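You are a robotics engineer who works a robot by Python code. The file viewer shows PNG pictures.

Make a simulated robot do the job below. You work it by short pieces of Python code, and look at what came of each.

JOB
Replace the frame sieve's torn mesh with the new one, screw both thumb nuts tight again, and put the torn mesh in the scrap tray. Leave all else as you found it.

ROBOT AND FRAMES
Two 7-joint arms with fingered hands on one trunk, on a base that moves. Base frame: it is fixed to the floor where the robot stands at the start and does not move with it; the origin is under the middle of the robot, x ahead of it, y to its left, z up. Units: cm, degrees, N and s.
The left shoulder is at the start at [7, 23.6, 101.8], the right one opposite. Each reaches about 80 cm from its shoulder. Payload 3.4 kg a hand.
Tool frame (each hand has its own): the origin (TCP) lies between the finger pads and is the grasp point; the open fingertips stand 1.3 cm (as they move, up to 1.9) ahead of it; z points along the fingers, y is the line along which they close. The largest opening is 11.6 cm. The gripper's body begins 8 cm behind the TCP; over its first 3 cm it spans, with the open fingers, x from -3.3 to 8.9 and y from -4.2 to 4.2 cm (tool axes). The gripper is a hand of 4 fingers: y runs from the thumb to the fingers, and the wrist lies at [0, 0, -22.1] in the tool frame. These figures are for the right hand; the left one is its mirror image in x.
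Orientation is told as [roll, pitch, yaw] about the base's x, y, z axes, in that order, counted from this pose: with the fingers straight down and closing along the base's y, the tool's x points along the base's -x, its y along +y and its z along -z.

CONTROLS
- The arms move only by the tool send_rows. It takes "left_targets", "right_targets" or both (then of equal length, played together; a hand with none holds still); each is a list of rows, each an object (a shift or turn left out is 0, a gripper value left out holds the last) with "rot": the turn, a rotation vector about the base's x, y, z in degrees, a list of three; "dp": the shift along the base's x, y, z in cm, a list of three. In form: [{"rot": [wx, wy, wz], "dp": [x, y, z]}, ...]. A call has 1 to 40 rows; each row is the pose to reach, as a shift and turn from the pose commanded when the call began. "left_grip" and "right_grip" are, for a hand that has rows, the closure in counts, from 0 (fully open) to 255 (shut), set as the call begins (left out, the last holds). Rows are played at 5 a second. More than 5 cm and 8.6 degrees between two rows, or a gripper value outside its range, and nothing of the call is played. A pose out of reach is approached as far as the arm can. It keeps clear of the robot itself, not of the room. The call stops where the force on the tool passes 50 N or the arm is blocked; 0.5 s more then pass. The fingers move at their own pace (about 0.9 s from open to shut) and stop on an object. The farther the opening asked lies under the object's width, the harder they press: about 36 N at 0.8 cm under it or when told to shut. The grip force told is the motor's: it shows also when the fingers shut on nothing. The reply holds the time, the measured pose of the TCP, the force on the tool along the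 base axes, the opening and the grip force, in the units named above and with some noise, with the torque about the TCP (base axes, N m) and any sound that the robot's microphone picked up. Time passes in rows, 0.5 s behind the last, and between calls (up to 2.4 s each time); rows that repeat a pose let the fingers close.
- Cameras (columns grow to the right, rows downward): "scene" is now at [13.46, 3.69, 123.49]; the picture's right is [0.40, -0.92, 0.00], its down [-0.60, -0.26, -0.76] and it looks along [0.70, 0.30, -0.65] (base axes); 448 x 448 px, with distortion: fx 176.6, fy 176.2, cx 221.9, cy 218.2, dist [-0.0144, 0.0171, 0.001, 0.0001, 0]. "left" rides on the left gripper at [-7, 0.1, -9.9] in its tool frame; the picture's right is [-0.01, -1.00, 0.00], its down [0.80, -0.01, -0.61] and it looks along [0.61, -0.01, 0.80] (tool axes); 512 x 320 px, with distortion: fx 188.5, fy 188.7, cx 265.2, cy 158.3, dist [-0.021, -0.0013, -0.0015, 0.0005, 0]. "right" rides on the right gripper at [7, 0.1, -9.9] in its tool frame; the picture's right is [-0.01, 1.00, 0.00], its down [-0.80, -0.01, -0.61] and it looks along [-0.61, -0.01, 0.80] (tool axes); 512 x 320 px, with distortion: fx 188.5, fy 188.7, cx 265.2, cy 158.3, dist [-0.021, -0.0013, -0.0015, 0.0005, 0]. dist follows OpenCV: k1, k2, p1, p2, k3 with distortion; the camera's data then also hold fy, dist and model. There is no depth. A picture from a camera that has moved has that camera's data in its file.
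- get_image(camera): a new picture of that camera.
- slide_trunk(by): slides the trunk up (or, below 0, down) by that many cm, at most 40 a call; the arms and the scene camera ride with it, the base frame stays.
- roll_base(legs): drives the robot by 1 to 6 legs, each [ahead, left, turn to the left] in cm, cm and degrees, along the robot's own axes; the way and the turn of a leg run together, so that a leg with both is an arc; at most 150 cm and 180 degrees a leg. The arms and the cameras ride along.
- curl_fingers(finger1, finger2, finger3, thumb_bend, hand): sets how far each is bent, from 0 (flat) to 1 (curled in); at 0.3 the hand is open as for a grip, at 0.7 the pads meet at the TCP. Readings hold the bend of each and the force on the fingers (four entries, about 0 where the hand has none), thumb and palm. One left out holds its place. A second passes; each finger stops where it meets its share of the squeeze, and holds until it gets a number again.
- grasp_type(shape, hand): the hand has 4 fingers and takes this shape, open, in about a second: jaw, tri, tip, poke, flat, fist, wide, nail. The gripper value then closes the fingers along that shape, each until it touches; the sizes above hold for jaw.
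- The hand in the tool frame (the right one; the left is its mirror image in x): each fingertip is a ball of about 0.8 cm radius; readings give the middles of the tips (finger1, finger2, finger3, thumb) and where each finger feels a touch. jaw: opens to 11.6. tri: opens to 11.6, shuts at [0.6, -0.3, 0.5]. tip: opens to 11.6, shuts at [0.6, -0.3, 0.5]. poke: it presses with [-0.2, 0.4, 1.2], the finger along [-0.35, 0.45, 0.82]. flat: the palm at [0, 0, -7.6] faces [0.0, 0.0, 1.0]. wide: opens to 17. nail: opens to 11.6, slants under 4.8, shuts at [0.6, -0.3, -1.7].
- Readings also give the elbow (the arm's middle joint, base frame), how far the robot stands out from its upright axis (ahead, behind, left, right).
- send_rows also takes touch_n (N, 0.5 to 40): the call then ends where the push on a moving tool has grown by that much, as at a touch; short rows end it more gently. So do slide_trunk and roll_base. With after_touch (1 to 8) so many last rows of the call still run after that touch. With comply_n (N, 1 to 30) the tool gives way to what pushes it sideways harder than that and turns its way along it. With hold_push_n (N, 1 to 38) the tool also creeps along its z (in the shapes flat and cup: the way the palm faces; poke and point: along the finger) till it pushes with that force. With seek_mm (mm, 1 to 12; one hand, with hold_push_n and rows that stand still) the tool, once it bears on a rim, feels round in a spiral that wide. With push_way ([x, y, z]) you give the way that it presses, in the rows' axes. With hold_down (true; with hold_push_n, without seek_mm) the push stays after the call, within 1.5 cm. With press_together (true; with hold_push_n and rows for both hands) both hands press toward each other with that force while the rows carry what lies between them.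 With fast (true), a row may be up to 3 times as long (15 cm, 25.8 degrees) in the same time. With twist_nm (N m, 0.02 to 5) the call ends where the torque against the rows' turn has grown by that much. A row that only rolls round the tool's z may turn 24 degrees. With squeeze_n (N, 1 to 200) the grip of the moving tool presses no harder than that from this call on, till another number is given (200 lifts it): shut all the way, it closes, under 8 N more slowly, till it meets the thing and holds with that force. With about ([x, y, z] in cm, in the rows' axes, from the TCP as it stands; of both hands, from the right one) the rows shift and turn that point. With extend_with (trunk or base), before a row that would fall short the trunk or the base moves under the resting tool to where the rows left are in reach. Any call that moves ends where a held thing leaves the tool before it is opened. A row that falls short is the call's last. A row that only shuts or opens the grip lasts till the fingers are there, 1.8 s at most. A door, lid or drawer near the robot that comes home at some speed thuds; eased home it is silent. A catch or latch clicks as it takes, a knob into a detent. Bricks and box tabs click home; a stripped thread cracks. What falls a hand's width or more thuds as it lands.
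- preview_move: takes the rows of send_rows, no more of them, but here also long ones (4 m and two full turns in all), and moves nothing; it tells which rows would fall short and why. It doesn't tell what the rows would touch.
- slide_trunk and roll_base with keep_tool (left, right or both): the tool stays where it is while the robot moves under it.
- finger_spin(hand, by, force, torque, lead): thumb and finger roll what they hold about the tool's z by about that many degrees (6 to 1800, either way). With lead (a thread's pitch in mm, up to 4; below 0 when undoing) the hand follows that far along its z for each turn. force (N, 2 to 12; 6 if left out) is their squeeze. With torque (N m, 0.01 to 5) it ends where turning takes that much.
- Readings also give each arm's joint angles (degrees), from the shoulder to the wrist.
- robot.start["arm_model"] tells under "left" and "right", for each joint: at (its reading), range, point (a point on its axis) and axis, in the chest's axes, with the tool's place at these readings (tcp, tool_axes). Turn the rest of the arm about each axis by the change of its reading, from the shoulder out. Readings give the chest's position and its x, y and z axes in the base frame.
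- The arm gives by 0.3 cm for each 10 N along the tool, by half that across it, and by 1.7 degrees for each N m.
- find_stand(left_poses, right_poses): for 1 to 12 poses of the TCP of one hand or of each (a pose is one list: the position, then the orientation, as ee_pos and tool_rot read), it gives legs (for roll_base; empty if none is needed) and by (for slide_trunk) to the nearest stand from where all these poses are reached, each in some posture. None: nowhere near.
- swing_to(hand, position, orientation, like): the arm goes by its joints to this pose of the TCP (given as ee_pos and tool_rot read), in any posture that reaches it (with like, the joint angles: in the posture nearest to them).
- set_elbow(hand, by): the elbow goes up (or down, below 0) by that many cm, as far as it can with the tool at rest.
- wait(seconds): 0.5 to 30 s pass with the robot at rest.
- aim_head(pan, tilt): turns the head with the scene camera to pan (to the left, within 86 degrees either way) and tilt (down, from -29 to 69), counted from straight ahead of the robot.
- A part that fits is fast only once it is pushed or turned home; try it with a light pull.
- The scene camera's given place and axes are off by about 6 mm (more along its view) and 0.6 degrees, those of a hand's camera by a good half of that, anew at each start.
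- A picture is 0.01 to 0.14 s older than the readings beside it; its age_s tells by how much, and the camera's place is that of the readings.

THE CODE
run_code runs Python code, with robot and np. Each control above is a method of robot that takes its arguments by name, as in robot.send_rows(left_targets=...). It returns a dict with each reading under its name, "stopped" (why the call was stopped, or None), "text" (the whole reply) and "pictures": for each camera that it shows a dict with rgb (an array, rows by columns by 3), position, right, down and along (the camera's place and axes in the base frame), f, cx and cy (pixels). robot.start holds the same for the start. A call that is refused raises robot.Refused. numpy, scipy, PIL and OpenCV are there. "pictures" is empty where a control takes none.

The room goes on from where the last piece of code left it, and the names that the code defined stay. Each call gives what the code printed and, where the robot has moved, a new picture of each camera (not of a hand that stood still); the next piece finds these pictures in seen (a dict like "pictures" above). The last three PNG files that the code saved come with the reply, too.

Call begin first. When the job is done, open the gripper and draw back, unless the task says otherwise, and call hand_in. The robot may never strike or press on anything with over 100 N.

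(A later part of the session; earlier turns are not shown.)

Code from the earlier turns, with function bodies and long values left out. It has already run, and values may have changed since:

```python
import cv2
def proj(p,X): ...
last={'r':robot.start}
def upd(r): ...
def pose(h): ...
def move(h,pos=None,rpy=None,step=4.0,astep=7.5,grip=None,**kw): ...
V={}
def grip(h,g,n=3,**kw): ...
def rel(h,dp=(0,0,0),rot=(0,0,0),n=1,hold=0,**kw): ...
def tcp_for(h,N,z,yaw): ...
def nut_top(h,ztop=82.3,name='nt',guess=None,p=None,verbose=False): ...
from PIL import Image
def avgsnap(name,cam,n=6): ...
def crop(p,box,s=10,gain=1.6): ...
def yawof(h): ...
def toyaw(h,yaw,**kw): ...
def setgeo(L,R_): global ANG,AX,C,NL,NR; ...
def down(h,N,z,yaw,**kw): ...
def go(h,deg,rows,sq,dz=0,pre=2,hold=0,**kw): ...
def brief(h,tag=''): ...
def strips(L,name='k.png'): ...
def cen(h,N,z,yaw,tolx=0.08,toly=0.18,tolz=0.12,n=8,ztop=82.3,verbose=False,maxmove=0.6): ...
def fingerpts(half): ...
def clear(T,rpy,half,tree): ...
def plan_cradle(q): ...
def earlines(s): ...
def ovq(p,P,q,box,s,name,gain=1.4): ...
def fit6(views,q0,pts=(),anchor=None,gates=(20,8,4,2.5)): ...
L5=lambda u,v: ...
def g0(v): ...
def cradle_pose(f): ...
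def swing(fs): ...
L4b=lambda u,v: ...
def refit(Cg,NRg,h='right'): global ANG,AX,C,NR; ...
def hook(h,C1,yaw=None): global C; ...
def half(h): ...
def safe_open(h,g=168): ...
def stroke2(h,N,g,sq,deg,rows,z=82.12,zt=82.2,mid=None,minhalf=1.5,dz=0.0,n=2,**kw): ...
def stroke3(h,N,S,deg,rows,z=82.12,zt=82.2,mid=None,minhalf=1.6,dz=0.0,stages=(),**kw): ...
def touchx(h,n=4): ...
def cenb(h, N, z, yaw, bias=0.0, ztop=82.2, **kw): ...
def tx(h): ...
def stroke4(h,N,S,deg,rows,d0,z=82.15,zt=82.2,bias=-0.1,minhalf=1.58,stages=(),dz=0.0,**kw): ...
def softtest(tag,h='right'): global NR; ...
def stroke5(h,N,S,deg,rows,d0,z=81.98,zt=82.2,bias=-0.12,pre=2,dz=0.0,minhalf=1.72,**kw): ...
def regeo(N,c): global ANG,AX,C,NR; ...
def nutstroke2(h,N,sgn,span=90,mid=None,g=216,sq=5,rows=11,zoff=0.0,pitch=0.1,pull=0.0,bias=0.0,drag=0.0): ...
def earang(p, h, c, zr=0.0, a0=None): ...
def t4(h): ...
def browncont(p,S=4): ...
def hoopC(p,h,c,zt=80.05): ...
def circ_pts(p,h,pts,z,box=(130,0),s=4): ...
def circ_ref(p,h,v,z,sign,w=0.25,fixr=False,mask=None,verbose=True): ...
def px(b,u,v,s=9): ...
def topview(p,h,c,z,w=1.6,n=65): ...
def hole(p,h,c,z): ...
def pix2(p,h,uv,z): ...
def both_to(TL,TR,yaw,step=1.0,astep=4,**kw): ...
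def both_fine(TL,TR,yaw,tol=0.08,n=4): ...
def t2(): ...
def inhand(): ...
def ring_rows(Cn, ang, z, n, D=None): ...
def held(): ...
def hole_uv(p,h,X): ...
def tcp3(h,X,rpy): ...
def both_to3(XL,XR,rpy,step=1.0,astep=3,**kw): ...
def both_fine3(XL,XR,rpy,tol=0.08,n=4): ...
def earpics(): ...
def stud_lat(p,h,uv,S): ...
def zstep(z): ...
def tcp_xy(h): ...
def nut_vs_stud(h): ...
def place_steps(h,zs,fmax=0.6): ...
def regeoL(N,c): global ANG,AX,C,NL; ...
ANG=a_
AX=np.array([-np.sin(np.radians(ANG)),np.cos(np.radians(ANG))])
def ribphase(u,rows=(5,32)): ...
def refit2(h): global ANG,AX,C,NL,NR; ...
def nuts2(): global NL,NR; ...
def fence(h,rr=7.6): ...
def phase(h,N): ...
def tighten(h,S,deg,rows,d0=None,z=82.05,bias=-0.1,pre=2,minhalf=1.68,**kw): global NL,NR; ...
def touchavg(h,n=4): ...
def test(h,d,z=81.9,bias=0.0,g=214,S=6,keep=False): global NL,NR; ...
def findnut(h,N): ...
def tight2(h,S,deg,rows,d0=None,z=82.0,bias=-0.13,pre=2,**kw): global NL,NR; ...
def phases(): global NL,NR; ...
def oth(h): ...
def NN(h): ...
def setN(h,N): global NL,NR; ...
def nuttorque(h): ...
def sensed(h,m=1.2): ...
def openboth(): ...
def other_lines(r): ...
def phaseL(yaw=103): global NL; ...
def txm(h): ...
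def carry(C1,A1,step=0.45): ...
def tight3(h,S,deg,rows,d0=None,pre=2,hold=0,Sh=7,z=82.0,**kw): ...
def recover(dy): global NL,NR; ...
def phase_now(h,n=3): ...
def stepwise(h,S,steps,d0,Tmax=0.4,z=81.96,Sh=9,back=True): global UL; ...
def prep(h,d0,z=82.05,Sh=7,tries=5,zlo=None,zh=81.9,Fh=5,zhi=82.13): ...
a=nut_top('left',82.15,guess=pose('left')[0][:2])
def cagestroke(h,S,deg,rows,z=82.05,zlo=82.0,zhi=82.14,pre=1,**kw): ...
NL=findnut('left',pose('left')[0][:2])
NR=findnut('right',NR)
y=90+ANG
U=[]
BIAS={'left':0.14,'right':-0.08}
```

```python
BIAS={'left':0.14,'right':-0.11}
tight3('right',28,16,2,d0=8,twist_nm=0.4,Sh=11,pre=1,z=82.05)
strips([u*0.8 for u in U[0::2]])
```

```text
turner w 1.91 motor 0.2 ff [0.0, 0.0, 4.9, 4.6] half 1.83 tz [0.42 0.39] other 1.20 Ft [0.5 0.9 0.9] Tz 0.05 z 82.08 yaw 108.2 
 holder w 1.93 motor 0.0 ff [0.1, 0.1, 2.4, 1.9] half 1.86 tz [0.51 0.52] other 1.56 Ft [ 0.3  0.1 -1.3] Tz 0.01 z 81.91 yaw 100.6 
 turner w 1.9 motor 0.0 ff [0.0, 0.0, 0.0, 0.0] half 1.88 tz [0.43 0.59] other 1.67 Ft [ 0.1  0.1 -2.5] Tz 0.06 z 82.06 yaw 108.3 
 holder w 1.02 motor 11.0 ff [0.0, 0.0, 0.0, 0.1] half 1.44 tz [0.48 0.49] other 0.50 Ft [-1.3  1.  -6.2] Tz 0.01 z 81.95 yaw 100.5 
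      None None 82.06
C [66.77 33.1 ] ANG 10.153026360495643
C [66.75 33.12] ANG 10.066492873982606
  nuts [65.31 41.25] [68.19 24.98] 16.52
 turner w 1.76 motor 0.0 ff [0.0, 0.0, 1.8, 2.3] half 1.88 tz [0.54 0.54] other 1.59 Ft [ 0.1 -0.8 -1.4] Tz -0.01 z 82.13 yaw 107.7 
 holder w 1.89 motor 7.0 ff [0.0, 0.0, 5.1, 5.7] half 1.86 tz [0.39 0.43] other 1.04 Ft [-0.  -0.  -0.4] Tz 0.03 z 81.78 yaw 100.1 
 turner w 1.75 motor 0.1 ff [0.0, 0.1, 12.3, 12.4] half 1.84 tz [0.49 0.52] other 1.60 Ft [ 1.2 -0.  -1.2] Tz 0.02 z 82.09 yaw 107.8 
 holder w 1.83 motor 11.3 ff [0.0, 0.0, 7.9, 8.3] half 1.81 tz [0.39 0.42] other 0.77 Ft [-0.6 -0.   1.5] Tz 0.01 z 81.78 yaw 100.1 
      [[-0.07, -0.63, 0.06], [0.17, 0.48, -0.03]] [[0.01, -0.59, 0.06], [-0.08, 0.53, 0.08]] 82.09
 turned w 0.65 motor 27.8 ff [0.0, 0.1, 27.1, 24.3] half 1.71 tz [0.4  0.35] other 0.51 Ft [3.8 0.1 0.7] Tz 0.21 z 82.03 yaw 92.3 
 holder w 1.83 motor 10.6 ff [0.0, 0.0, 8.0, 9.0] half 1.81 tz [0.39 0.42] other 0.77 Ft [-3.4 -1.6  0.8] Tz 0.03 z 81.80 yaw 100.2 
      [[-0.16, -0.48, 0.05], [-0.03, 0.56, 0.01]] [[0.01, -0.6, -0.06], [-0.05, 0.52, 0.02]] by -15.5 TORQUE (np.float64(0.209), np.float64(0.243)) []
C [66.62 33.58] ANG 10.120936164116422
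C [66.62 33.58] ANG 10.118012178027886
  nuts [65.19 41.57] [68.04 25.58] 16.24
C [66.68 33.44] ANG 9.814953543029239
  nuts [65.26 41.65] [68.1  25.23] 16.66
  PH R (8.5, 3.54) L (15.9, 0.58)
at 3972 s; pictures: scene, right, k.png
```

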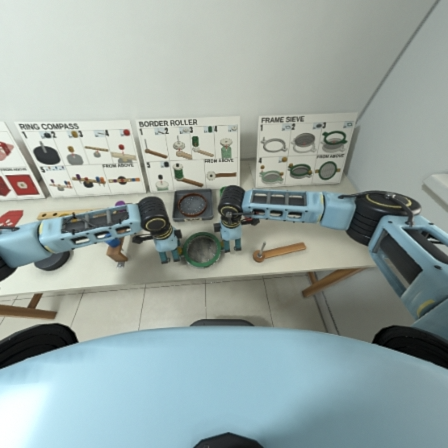

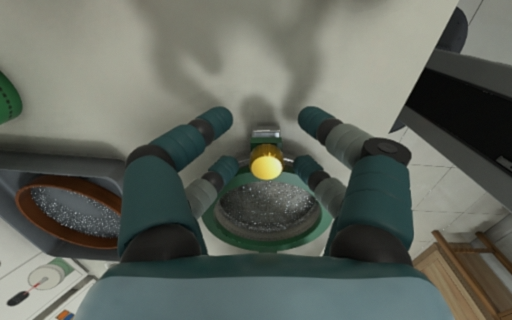

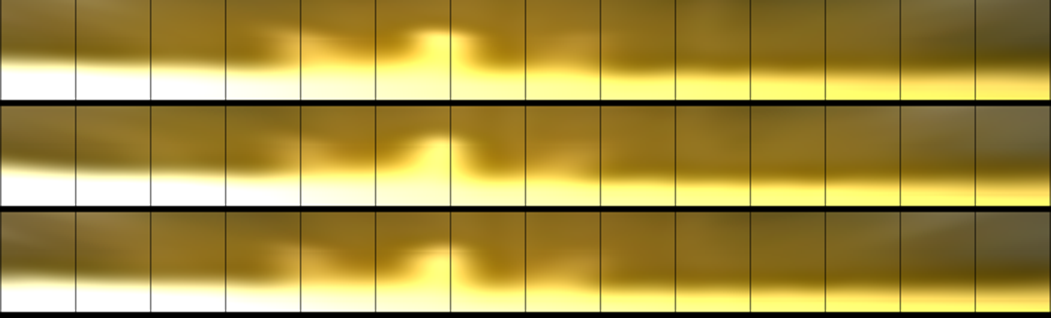

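```python
BIAS={'left':0.14,'right':-0.10}
def prep(h,d0,z=82.05,Sh=7,tries=6,zlo=None,zh=81.95,Fh=5,zhi=None):
    o=oth(h); zlo=(81.99 if h=='right' else 82.04) if zlo is None else zlo; zhi=zhi or (82.13 if h=='right' else 82.19)
    for k in range(tries):
        y=90+ANG; toyaw(o,y); toyaw(h,y+d0)
        setN(o,cenb(o,NN(o),zh,y,BIAS[o],82.15,tolx=0.07,n=6)); setN(h,cenb(h,NN(h),z,y+d0,BIAS[h],82.15,tolx=0.06,n=7))
        grip(h,216,n=1,squeeze_n=6); brief(h,' turner')
        if sensed(h,0.8):
            grip(o,219,n=1,squeeze_n=Sh); brief(o,' holder')
            if sensed(o,0.8) and sensed(h,0.8):
                if not sensed(o,Fh): upd(robot.wait(seconds=0.5))
                print('     ',tx(h),tx(o),pose(h)[0][2])
                if sensed(h,1.2) and sensed(o,Fh) and abs(txm(h))<0.11 and abs(txm(o))<0.18 and zlo<pose(h)[0][2]<zhi and 81.75<pose(o)[0][2]<82.13: return True
        openboth()
        for q in (h,o): setN(q,findnut(q,NN(q)))
        setgeo(NL,NR); nuts2()
    return False
tight3('right',31,16,2,d0=8,twist_nm=0.27,Sh=11,pre=1,z=82.04)
strips([u*0.8 for u in U[0::2]])
```

```text
turner w 1.78 motor 0.1 ff [0.0, 0.1, 3.2, 3.3] half 1.92 tz [0.49 0.52] other 1.09 Ft [-0.2  0.4 -0.1] Tz 0.03 z 82.07 yaw 107.9 
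 holder w 1.89 motor 10.6 ff [0.1, 0.1, 9.6, 10.0] half 1.82 tz [0.41 0.43] other 0.64 Ft [0.1 0.2 1.9] Tz 0.01 z 82.02 yaw 100.1 
      [[-0.01, -0.53, -0.09], [0.18, 0.64, 0.0]] [[0.02, -0.52, -0.04], [-0.02, 0.56, 0.0]] 82.08
 turned w 0.55 motor 30.8 ff [0.0, 0.1, 30.2, 27.2] half 1.74 tz [0.34 0.39] other 0.46 Ft [ 6.1 -0.4 -2.5] Tz 0.25 z 81.98 yaw 92.3 
 holder w 1.62 motor 0.0 ff [0.0, 0.0, 4.4, 5.1] half 1.84 tz [0.54 0.49] other 1.57 Ft [-2.9 -0.7 -0.1] Tz 0.02 z 82.07 yaw 100.1 
      [[-0.05, -0.4, 0.03], [-0.01, 0.57, 0.03]] [[0.03, -0.6, -0.07], [-0.08, 0.57, 0.01]] by -15.6 TORQUE (np.float64(0.257), np.float64(0.095)) []
C [66.77 33.87] ANG 8.995159457685887
C [66.77 33.87] ANG 8.996078044759315
  nuts [65.48 42.04] [68.06 25.69] 16.56
C [66.62 33.86] ANG 8.799021006546367
  nuts [65.37 41.97] [67.88 25.74] 16.42
  PH R (9.3, 3.76) L (14.2, 0.64)
at 3990 s; pictures: scene, right, left, k.png
```

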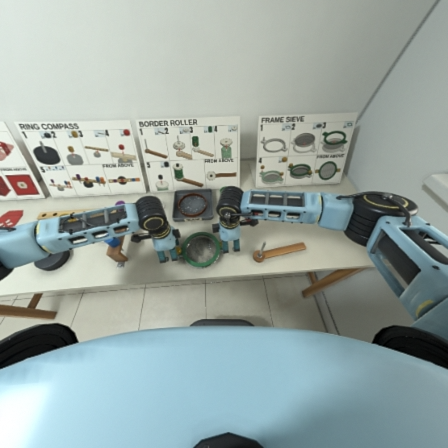

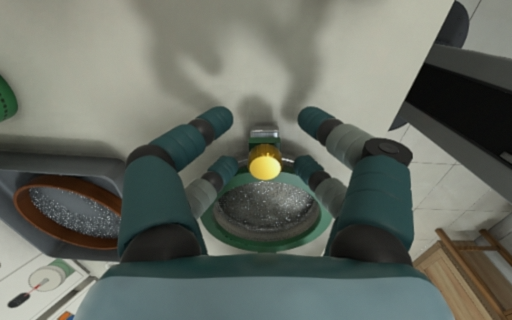

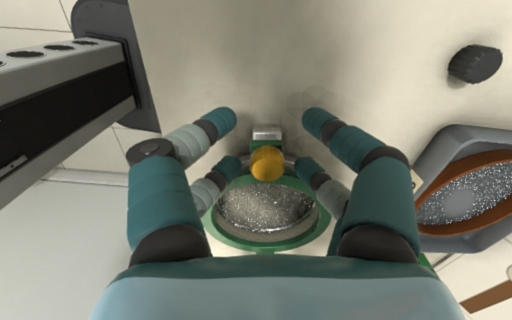

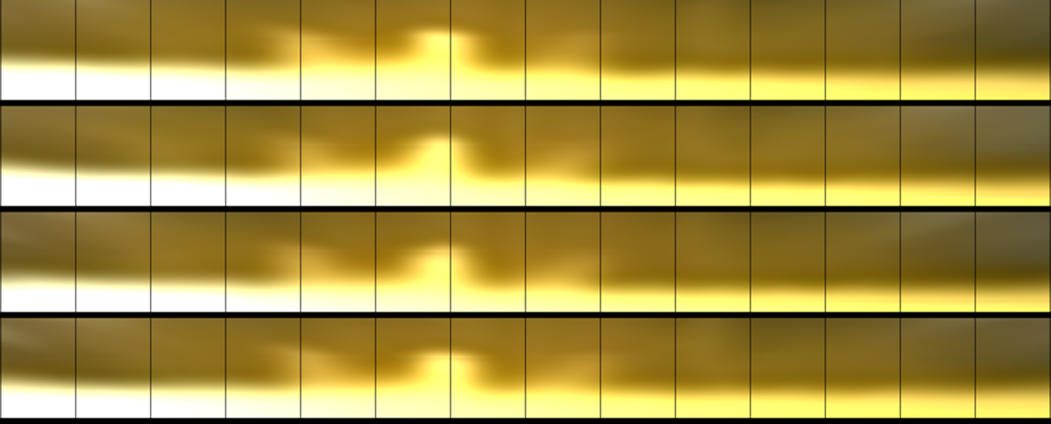

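```python
BIAS={'left':0.1,'right':-0.14}
if prep('left',0,z=82.02,zlo=81.85,Fh=3): carry((66.6,31.2),8)
U=[]; phases()
tight3('left',30,22,3,d0=11,twist_nm=0.4,Sh=11,pre=1,z=82.11)
strips(U[1::2])
```

```text
turner w 1.88 motor 0.1 ff [0.0, 0.1, 1.7, 1.6] half 1.85 tz [0.42 0.48] other 1.39 Ft [-0.1  0.3 -1.9] Tz -0.01 z 82.10 yaw 98.7 
 holder w 2.05 motor 6.8 ff [0.0, 0.0, 5.3, 5.3] half 1.82 tz [0.42 0.44] other 1.07 Ft [ 1.1 -0.8  0.2] Tz -0.03 z 82.01 yaw 98.5 
      [[-0.16, -0.46, -0.04], [-0.01, 0.48, 0.05]] [[-0.1, -0.57, -0.06], [-0.13, 0.5, -0.04]] 82.08
L w 1.81 motor 0.0 ff [0.0, 0.1, 11.6, 11.7] half 1.81 tz [0.49 0.46] other 1.70 Ft [-1.7 -0.3 -1.2] Tz -0.02 z 82.20 yaw 98.1 
R w 2.05 motor 6.6 ff [0.0, 0.0, 5.1, 5.2] half 1.82 tz [0.42 0.44] other 1.07 Ft [ 1.7 -0.4  2. ] Tz 0.0 z 81.95 yaw 97.8 
[[-0.07, -0.59, -0.04], [-0.04, 0.49, 0.09]] [[-0.12, -0.59, -0.02], [-0.14, 0.5, -0.05]]
C [66.78 31.2 ] ANG 8.788847112011517
C [66.78 31.2 ] ANG 8.774596096498897
  nuts [65.53 39.33] [68.04 23.07] 16.45
C [66.75 31.22] ANG 8.482278110954107
  nuts [65.54 39.34] [67.96 23.1 ] 16.41
  PH R (8.6, 3.65) L (14.1, 1.24)
 turner w 2.18 motor 6.2 ff [0.0, 0.0, 4.5, 4.0] half 1.88 tz [0.45 0.43] other 1.29 Ft [-0.7 -0.4  0.4] Tz -0.07 z 82.04 yaw 109.8 
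 holder w 1.84 motor 0.1 ff [0.0, 0.0, 2.5, 2.3] half 1.90 tz [0.55 0.53] other 1.59 Ft [ 0.2  0.3 -1.5] Tz 0.0 z 81.97 yaw 98.4 
      [[0.21, -0.57, -0.13], [-0.07, 0.6, -0.07]] [[-0.05, -0.62, 0.03], [-0.09, 0.64, 0.09]] 82.04
C [66.82 31.26] ANG 8.476327586138584
C [66.82 31.26] ANG 8.468412943839407
  nuts [65.61 39.38] [68.03 23.13] 16.43
 turner w 2.2 motor 5.6 ff [0.0, 0.1, 5.0, 4.8] half 1.88 tz [0.36 0.34] other 1.23 Ft [-0.6  0.5  0.4] Tz -0.03 z 82.03 yaw 109.8 
 holder w 1.87 motor 10.7 ff [0.1, 0.0, 9.0, 8.9] half 1.82 tz [0.44 0.41] other 0.72 Ft [1.5 0.2 0.7] Tz 0.03 z 81.95 yaw 98.4 
      [[0.13, -0.56, 0.09], [-0.1, 0.57, 0.14]] [[-0.09, -0.53, -0.07], [-0.23, 0.58, -0.07]] 82.03
C [66.82 31.25] ANG 8.515772266105099
C [66.82 31.25] ANG 8.50807069345281
  nuts [65.61 39.39] [68.04 23.11] 16.46
 turner w 1.97 motor 6.0 ff [0.0, 0.0, 4.4, 4.4] half 1.90 tz [0.41 0.49] other 1.21 Ft [0.2 0.3 2. ] Tz -0.03 z 82.04 yaw 109.8 
 holder w 1.79 motor 0.0 ff [0.1, 0.0, 4.8, 5.3] half 1.88 tz [0.41 0.54] other 0.85 Ft [ 0.4 -0.4 -0.9] Tz -0.01 z 81.86 yaw 98.8 
      [[0.01, -0.65, 0.06], [-0.03, 0.58, -0.14]] [[0.02, -0.64, -0.05], [-0.05, 0.72, 0.07]] 82.08
C [66.86 31.34] ANG 8.863247886268931
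C [66.86 31.34] ANG 8.882205766186063
  nuts [65.6 39.4] [68.12 23.27] 16.32
 turner w 1.98 motor 6.0 ff [0.0, 0.1, 5.4, 5.4] half 1.89 tz [0.44 0.54] other 1.20 Ft [0.5 0.5 0.9] Tz -0.02 z 82.04 yaw 109.8 
 holder w 1.54 motor 0.1 ff [0.0, 0.0, 1.9, 2.7] half 1.96 tz [0.63 0.66] other 1.51 Ft [-0.1 -0.9 -2.8] Tz -0.02 z 82.08 yaw 98.8 
      [[0.16, -0.67, 0.04], [-0.1, 0.67, -0.07]] [[0.02, -0.61, -0.03], [0.01, 0.63, -0.02]] 82.08
C [66.86 31.34] ANG 8.777611183881518
C [66.85 31.34] ANG 8.794694243558277
  nuts [65.61 39.41] [68.1  23.27] 16.33
 turner w 1.88 motor 0.0 ff [0.0, 0.0, 3.1, 3.3] half 1.96 tz [0.4  0.39] other 1.22 Ft [ 1.1 -0.6  0. ] Tz 0.01 z 82.04 yaw 109.8 
 holder w 1.49 motor 0.0 ff [0.0, 0.0, 2.2, 3.1] half 1.91 tz [0.58 0.53] other 1.55 Ft [ 1.6 -0.7 -2.9] Tz -0.05 z 81.87 yaw 98.8 
      [[0.11, -0.64, 0.02], [-0.11, 0.62, 0.07]] [[-0.13, -0.49, 0.03], [-0.29, 0.56, -0.04]] 82.07
C [66.83 31.26] ANG 8.542462730911447
C [66.83 31.26] ANG 8.566567248675984
  nuts [65.6  39.41] [68.06 23.12] 16.48
 turner w 1.85 motor 0.1 ff [0.0, 0.0, 1.8, 1.7] half 2.02 tz [0.5  0.48] other 1.44 Ft [-0.2  0.8 -1.2] Tz -0.01 z 82.08 yaw 109.7 
 holder w 1.89 motor 11.3 ff [0.0, 0.1, 9.7, 9.3] half 1.84 tz [0.41 0.36] other 0.70 Ft [0.7 0.4 0.5] Tz 0.0 z 82.01 yaw 98.5 
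      [[0.09, -0.67, 0.0], [-0.08, 0.58, 0.02]] [[0.02, -0.44, -0.04], [0.0, 0.61, 0.05]] 82.08
 turned w 0.63 motor 30.2 ff [0.0, 0.1, 27.6, 29.1] half 1.67 tz [0.4  0.32] other 0.44 Ft [-1.1 -2.2  1.5] Tz 0.33 z 82.06 yaw 88.1 
 holder w 1.93 motor 11.1 ff [0.0, 0.0, 10.6, 9.1] half 1.84 tz [0.41 0.36] other 0.70 Ft [0.9 1.  1. ] Tz 0.03 z 82.01 yaw 98.6 
      [[0.03, -0.46, -0.01], [-0.08, 0.35, 0.02]] [[0.07, -0.48, 0.0], [-0.04, 0.61, 0.02]] by -21.6 TORQUE (np.float64(0.289), np.float64(0.144)) []
C [66.9  31.26] ANG 8.561747774652957
C [66.9  31.26] ANG 8.58745776453405
  nuts [65.69 39.29] [68.11 23.24] 16.22
C [66.77 31.35] ANG 8.373979863372439
  nuts [65.58 39.44] [67.96 23.25] 16.37
  PH R (8.6, 3.95) L (10.6, 1.18)
at 4054 s; pictures: scene, right, left, k.png
```

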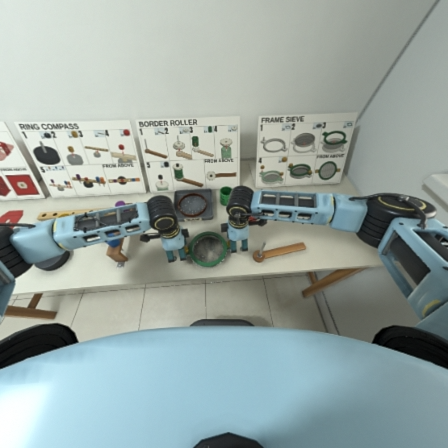

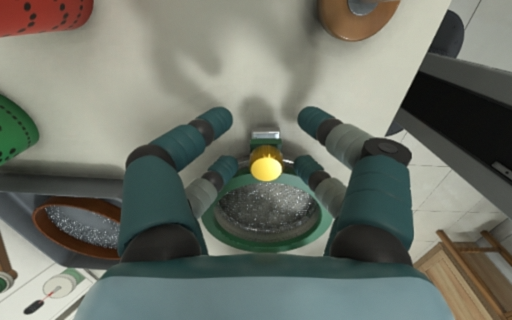

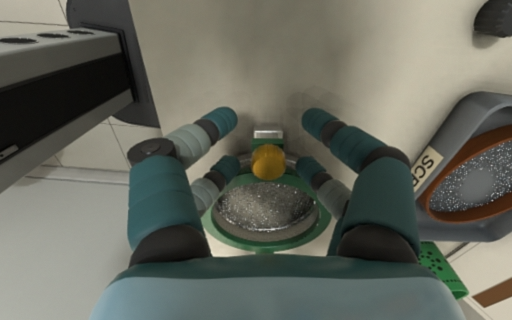

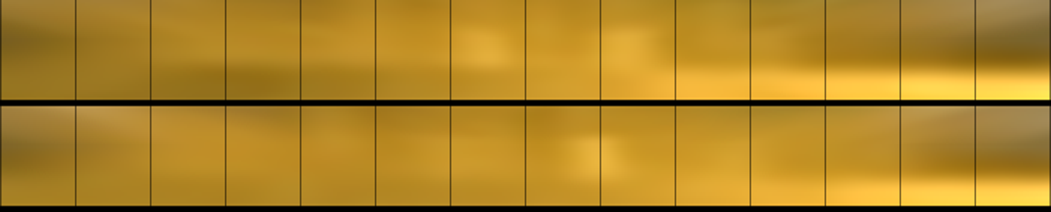

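```python
if prep('left',0,z=82.02,zlo=81.85,Fh=2,zhi=82.15): carry((66.6,29.8),8.5)
phases(); print(last['r']['left_ft_force'],last['r']['right_ft_force'])
```

```text
turner w 1.7 motor 0.1 ff [0.0, 0.1, 2.2, 1.7] half 1.90 tz [0.59 0.59] other 1.59 Ft [-0.4 -1.  -1.8] Tz -0.03 z 82.11 yaw 98.4 
 holder w 1.92 motor 7.2 ff [0.0, 0.0, 5.8, 5.7] half 1.84 tz [0.39 0.38] other 1.04 Ft [-0.2  0.1 -0.1] Tz -0.02 z 81.84 yaw 98.5 
      [[-0.02, -0.62, -0.08], [-0.12, 0.55, 0.03]] [[0.11, -0.56, 0.03], [-0.01, 0.52, 0.02]] 81.83
C [66.89 31.41] ANG 8.3500971833294
C [66.89 31.4 ] ANG 8.35799222589282
  nuts [65.7  39.52] [68.08 23.28] 16.41
 turner w 1.71 motor 0.1 ff [0.0, 0.0, 2.0, 1.5] half 1.94 tz [0.41 0.42] other 1.30 Ft [-0.9  0.4 -1.8] Tz -0.03 z 82.01 yaw 98.4 
 holder w 2.02 motor 7.2 ff [0.0, 0.0, 5.4, 5.2] half 1.94 tz [0.4 0.4] other 0.99 Ft [0.9 0.4 1.2] Tz 0.0 z 81.99 yaw 97.9 
      [[-0.01, -0.53, -0.06], [-0.19, 0.51, 0.05]] [[-0.06, -0.62, -0.06], [-0.04, 0.69, 0.0]] 82.02
L w 1.81 motor 0.2 ff [0.0, 0.1, 7.5, 6.9] half 1.83 tz [0.5 0.5] other 1.68 Ft [-2.4  0.3  0.8] Tz -0.02 z 82.08 yaw 98.5 
R w 2.02 motor 7.5 ff [0.0, 0.1, 5.4, 5.7] half 1.88 tz [0.43 0.4 ] other 0.99 Ft [ 1.1 -0.5  0.7] Tz 0.0 z 81.91 yaw 98.4 
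[[0.02, -0.62, 0.02], [-0.06, 0.57, -0.02]] [[-0.07, -0.46, -0.01], [-0.1, 0.61, -0.03]]
C [66.57 29.76] ANG 8.262850984660288
C [66.58 29.76] ANG 8.237160709006295
  nuts [65.4 37.9] [67.75 21.63] 16.44
C [66.67 29.85] ANG 8.891973042130402
  nuts [65.4  37.98] [67.94 21.71] 16.47
  PH R (7.5, 4.13) L (9.0, 1.39)
[-0.2, 0.3, -0.1] [0.4, -0.7, 0.4]
at 4075 s; pictures: scene, right, left
```

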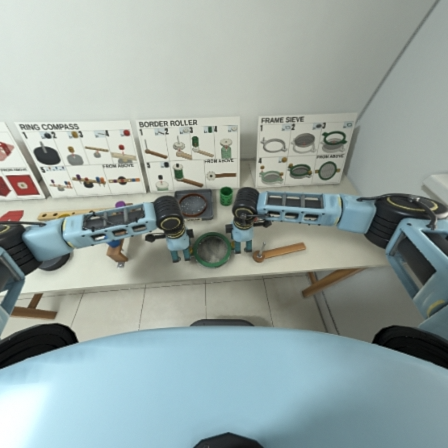

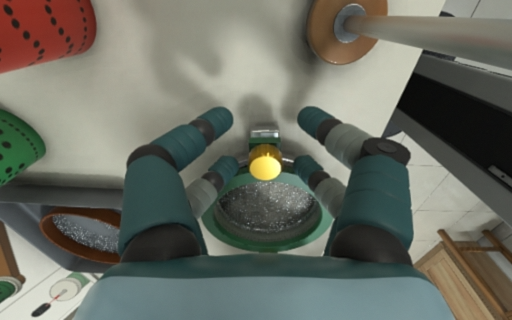

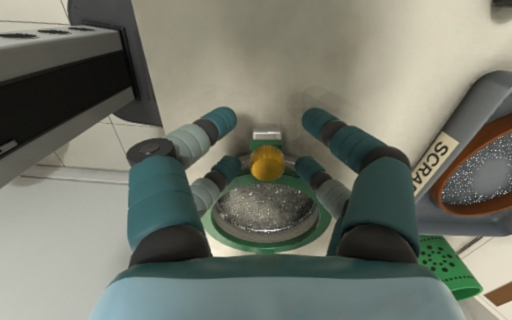

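```python
rr=[{'dp':[0,0,z]} for z in (0.8,1.8,3,5,7,9,11,13)]
r=upd(robot.send_rows(left_targets=rr,right_targets=rr,touch_n=6)); print(r['stopped'],r['left_ee_pos'],r['right_ee_pos'],other_lines(r))
r=upd(robot.send_rows(left_targets=[{'dp':[0,2,1]},{'dp':[0,4,2]},{'dp':[0,4,2]},{'dp':[0,4,2]}],right_targets=[{'dp':[0,-2,1]},{'dp':[0,-4,2]},{'dp':[0,-4,2]},{'dp':[0,-4,2]}],left_grip=0,right_grip=0,squeeze_n=10)); print(r['stopped'],r['left_width'],r['right_width'])
pl=avgsnap('L','left',4); pr=avgsnap('R','right',4); ps=avgsnap('S','scene',6)
crop(pl,(96,20,512,300),2,1.2).save('l.png'); crop(pr,(40,20,456,300),2,1.2).save('r.png'); crop(ps,(150,180,310,290),6,1.1).save('s.png')
```

```text
None [65.02, 39.81, 94.95] [67.94, 19.71, 95.02] []
None 11.58 11.57
at 4082 s; pictures: scene, right, left, l.png, r.png, s.png
```

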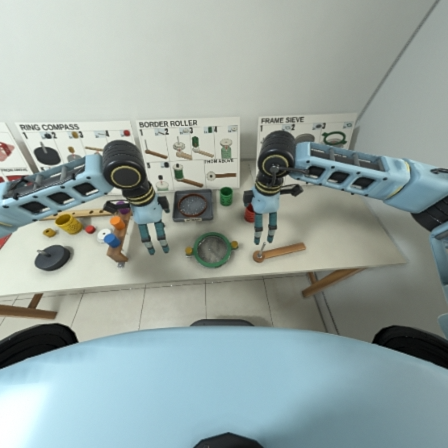

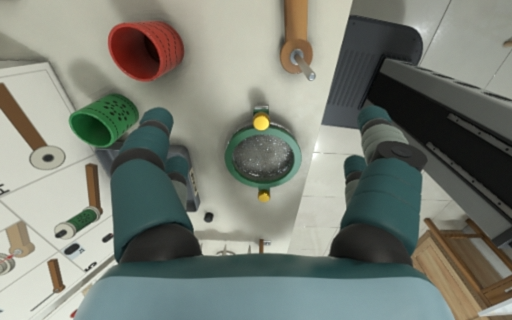

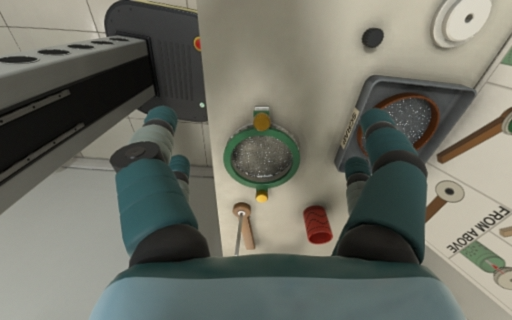

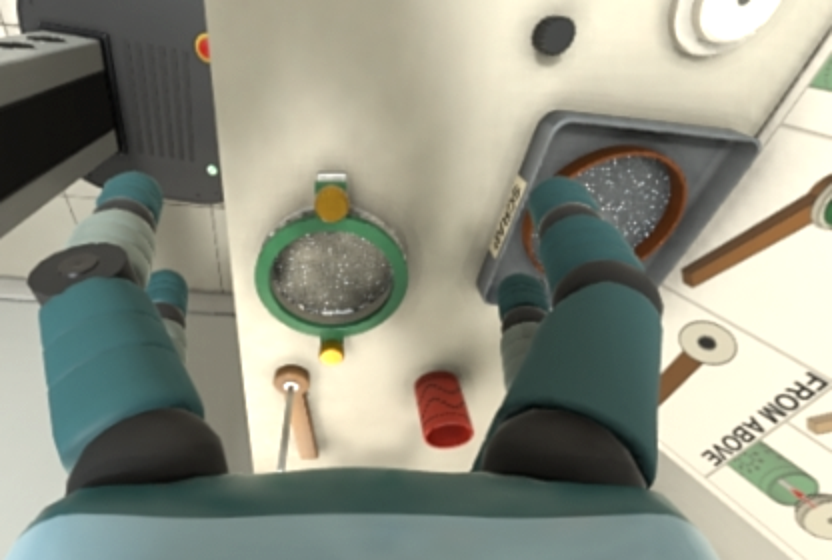

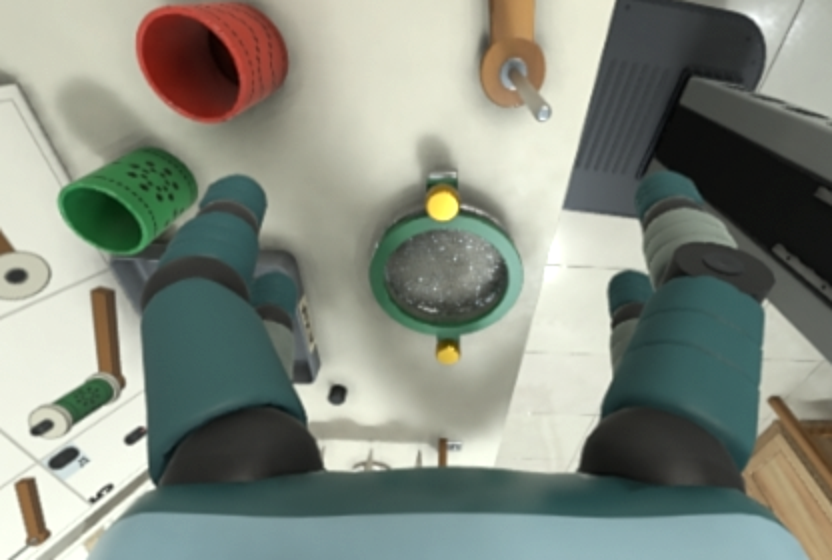

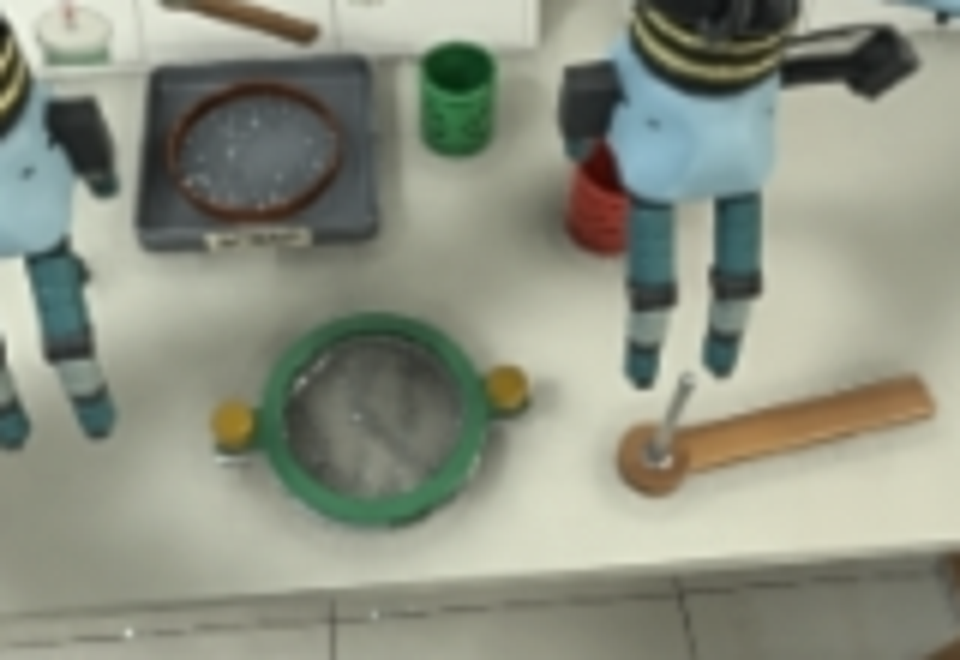

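```python
n=5
r=upd(robot.send_rows(left_targets=[{'dp':[-6*(i+1)/n,10*(i+1)/n,9*(i+1)/n]} for i in range(n)],right_targets=[{'dp':[-6*(i+1)/n,-10*(i+1)/n,9*(i+1)/n]} for i in range(n)])); print(r['stopped'],r['left_ee_pos'],r['right_ee_pos'])
ps=avgsnap('S','scene',6)
def ortho(p,z=79.0,s=8):
    xs=np.arange(105,50,-1/s); ys=np.arange(100,-20,-1/s); X,Y=np.meshgrid(xs,ys,indexing='ij')
    uv=proj(p,np.c_[X.ravel(),Y.ravel(),np.full(X.size,z)]).astype(np.float32).reshape(*X.shape,2)
    im=cv2.remap(p['rgb'],uv[...,0],uv[...,1],cv2.INTER_CUBIC)
    for x in range(60,101,10): im[int((105-x)*s),::4]=(0,0,255)
    for y in range(-10,100,10): im[::4,int((100-y)*s)]=(0,0,255)
    return im
p0=robot.start['pictures']['scene']
Image.fromarray(np.vstack([ortho(p0),ortho(ps)])).save('cmp.png')
print([k for k,v in V.items() if isinstance(v,dict) and v['rgb'].shape[0]==448][:12])
```

```text
None [59.22, 53.92, 106.22] [62.0, 5.88, 106.14]
['s0', 'w', 'sc', 'ss', 'S']
at 4083 s; pictures: scene, right, left, cmp.png
```

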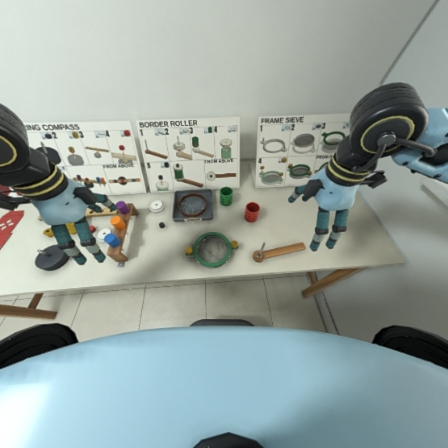

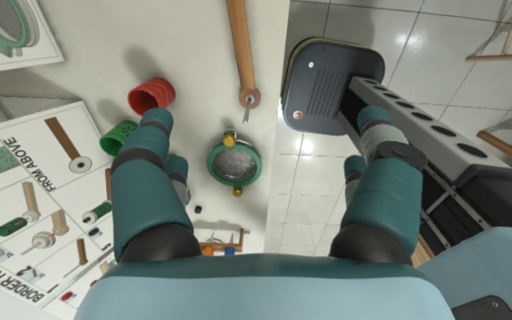

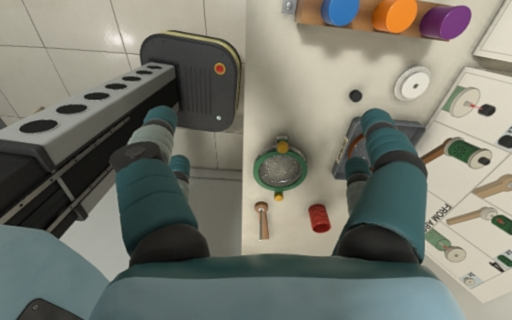

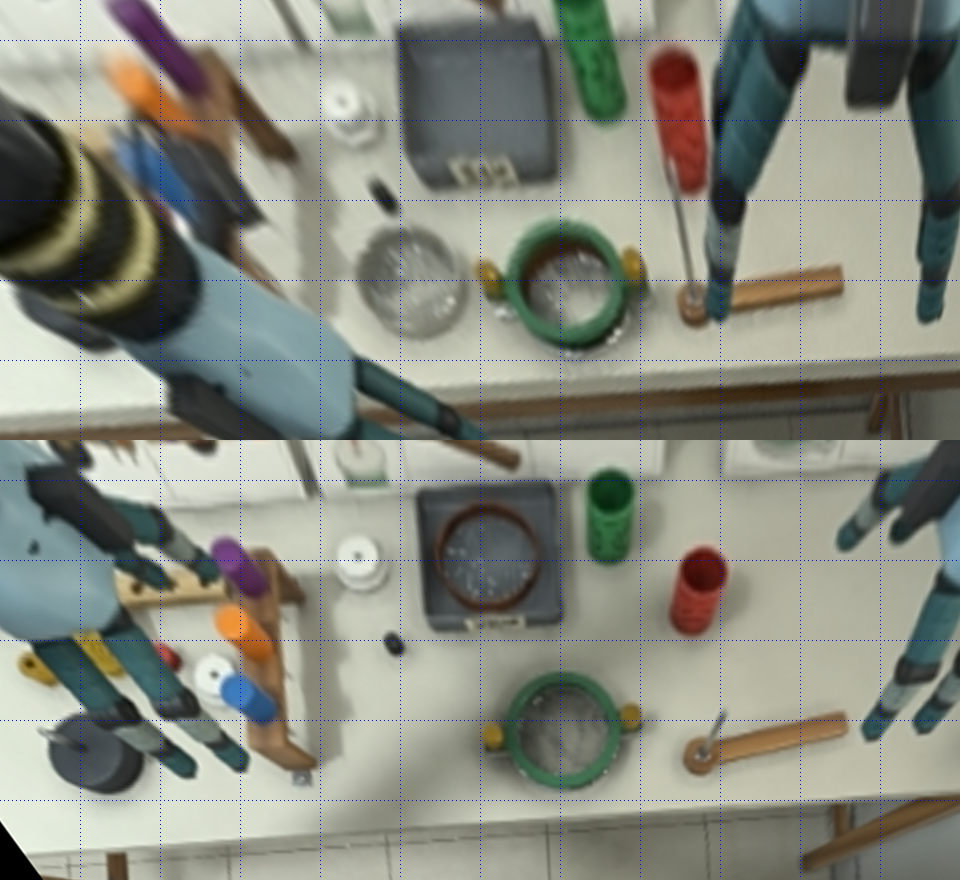

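Request:
hand_in()

```text
Handed in.
```

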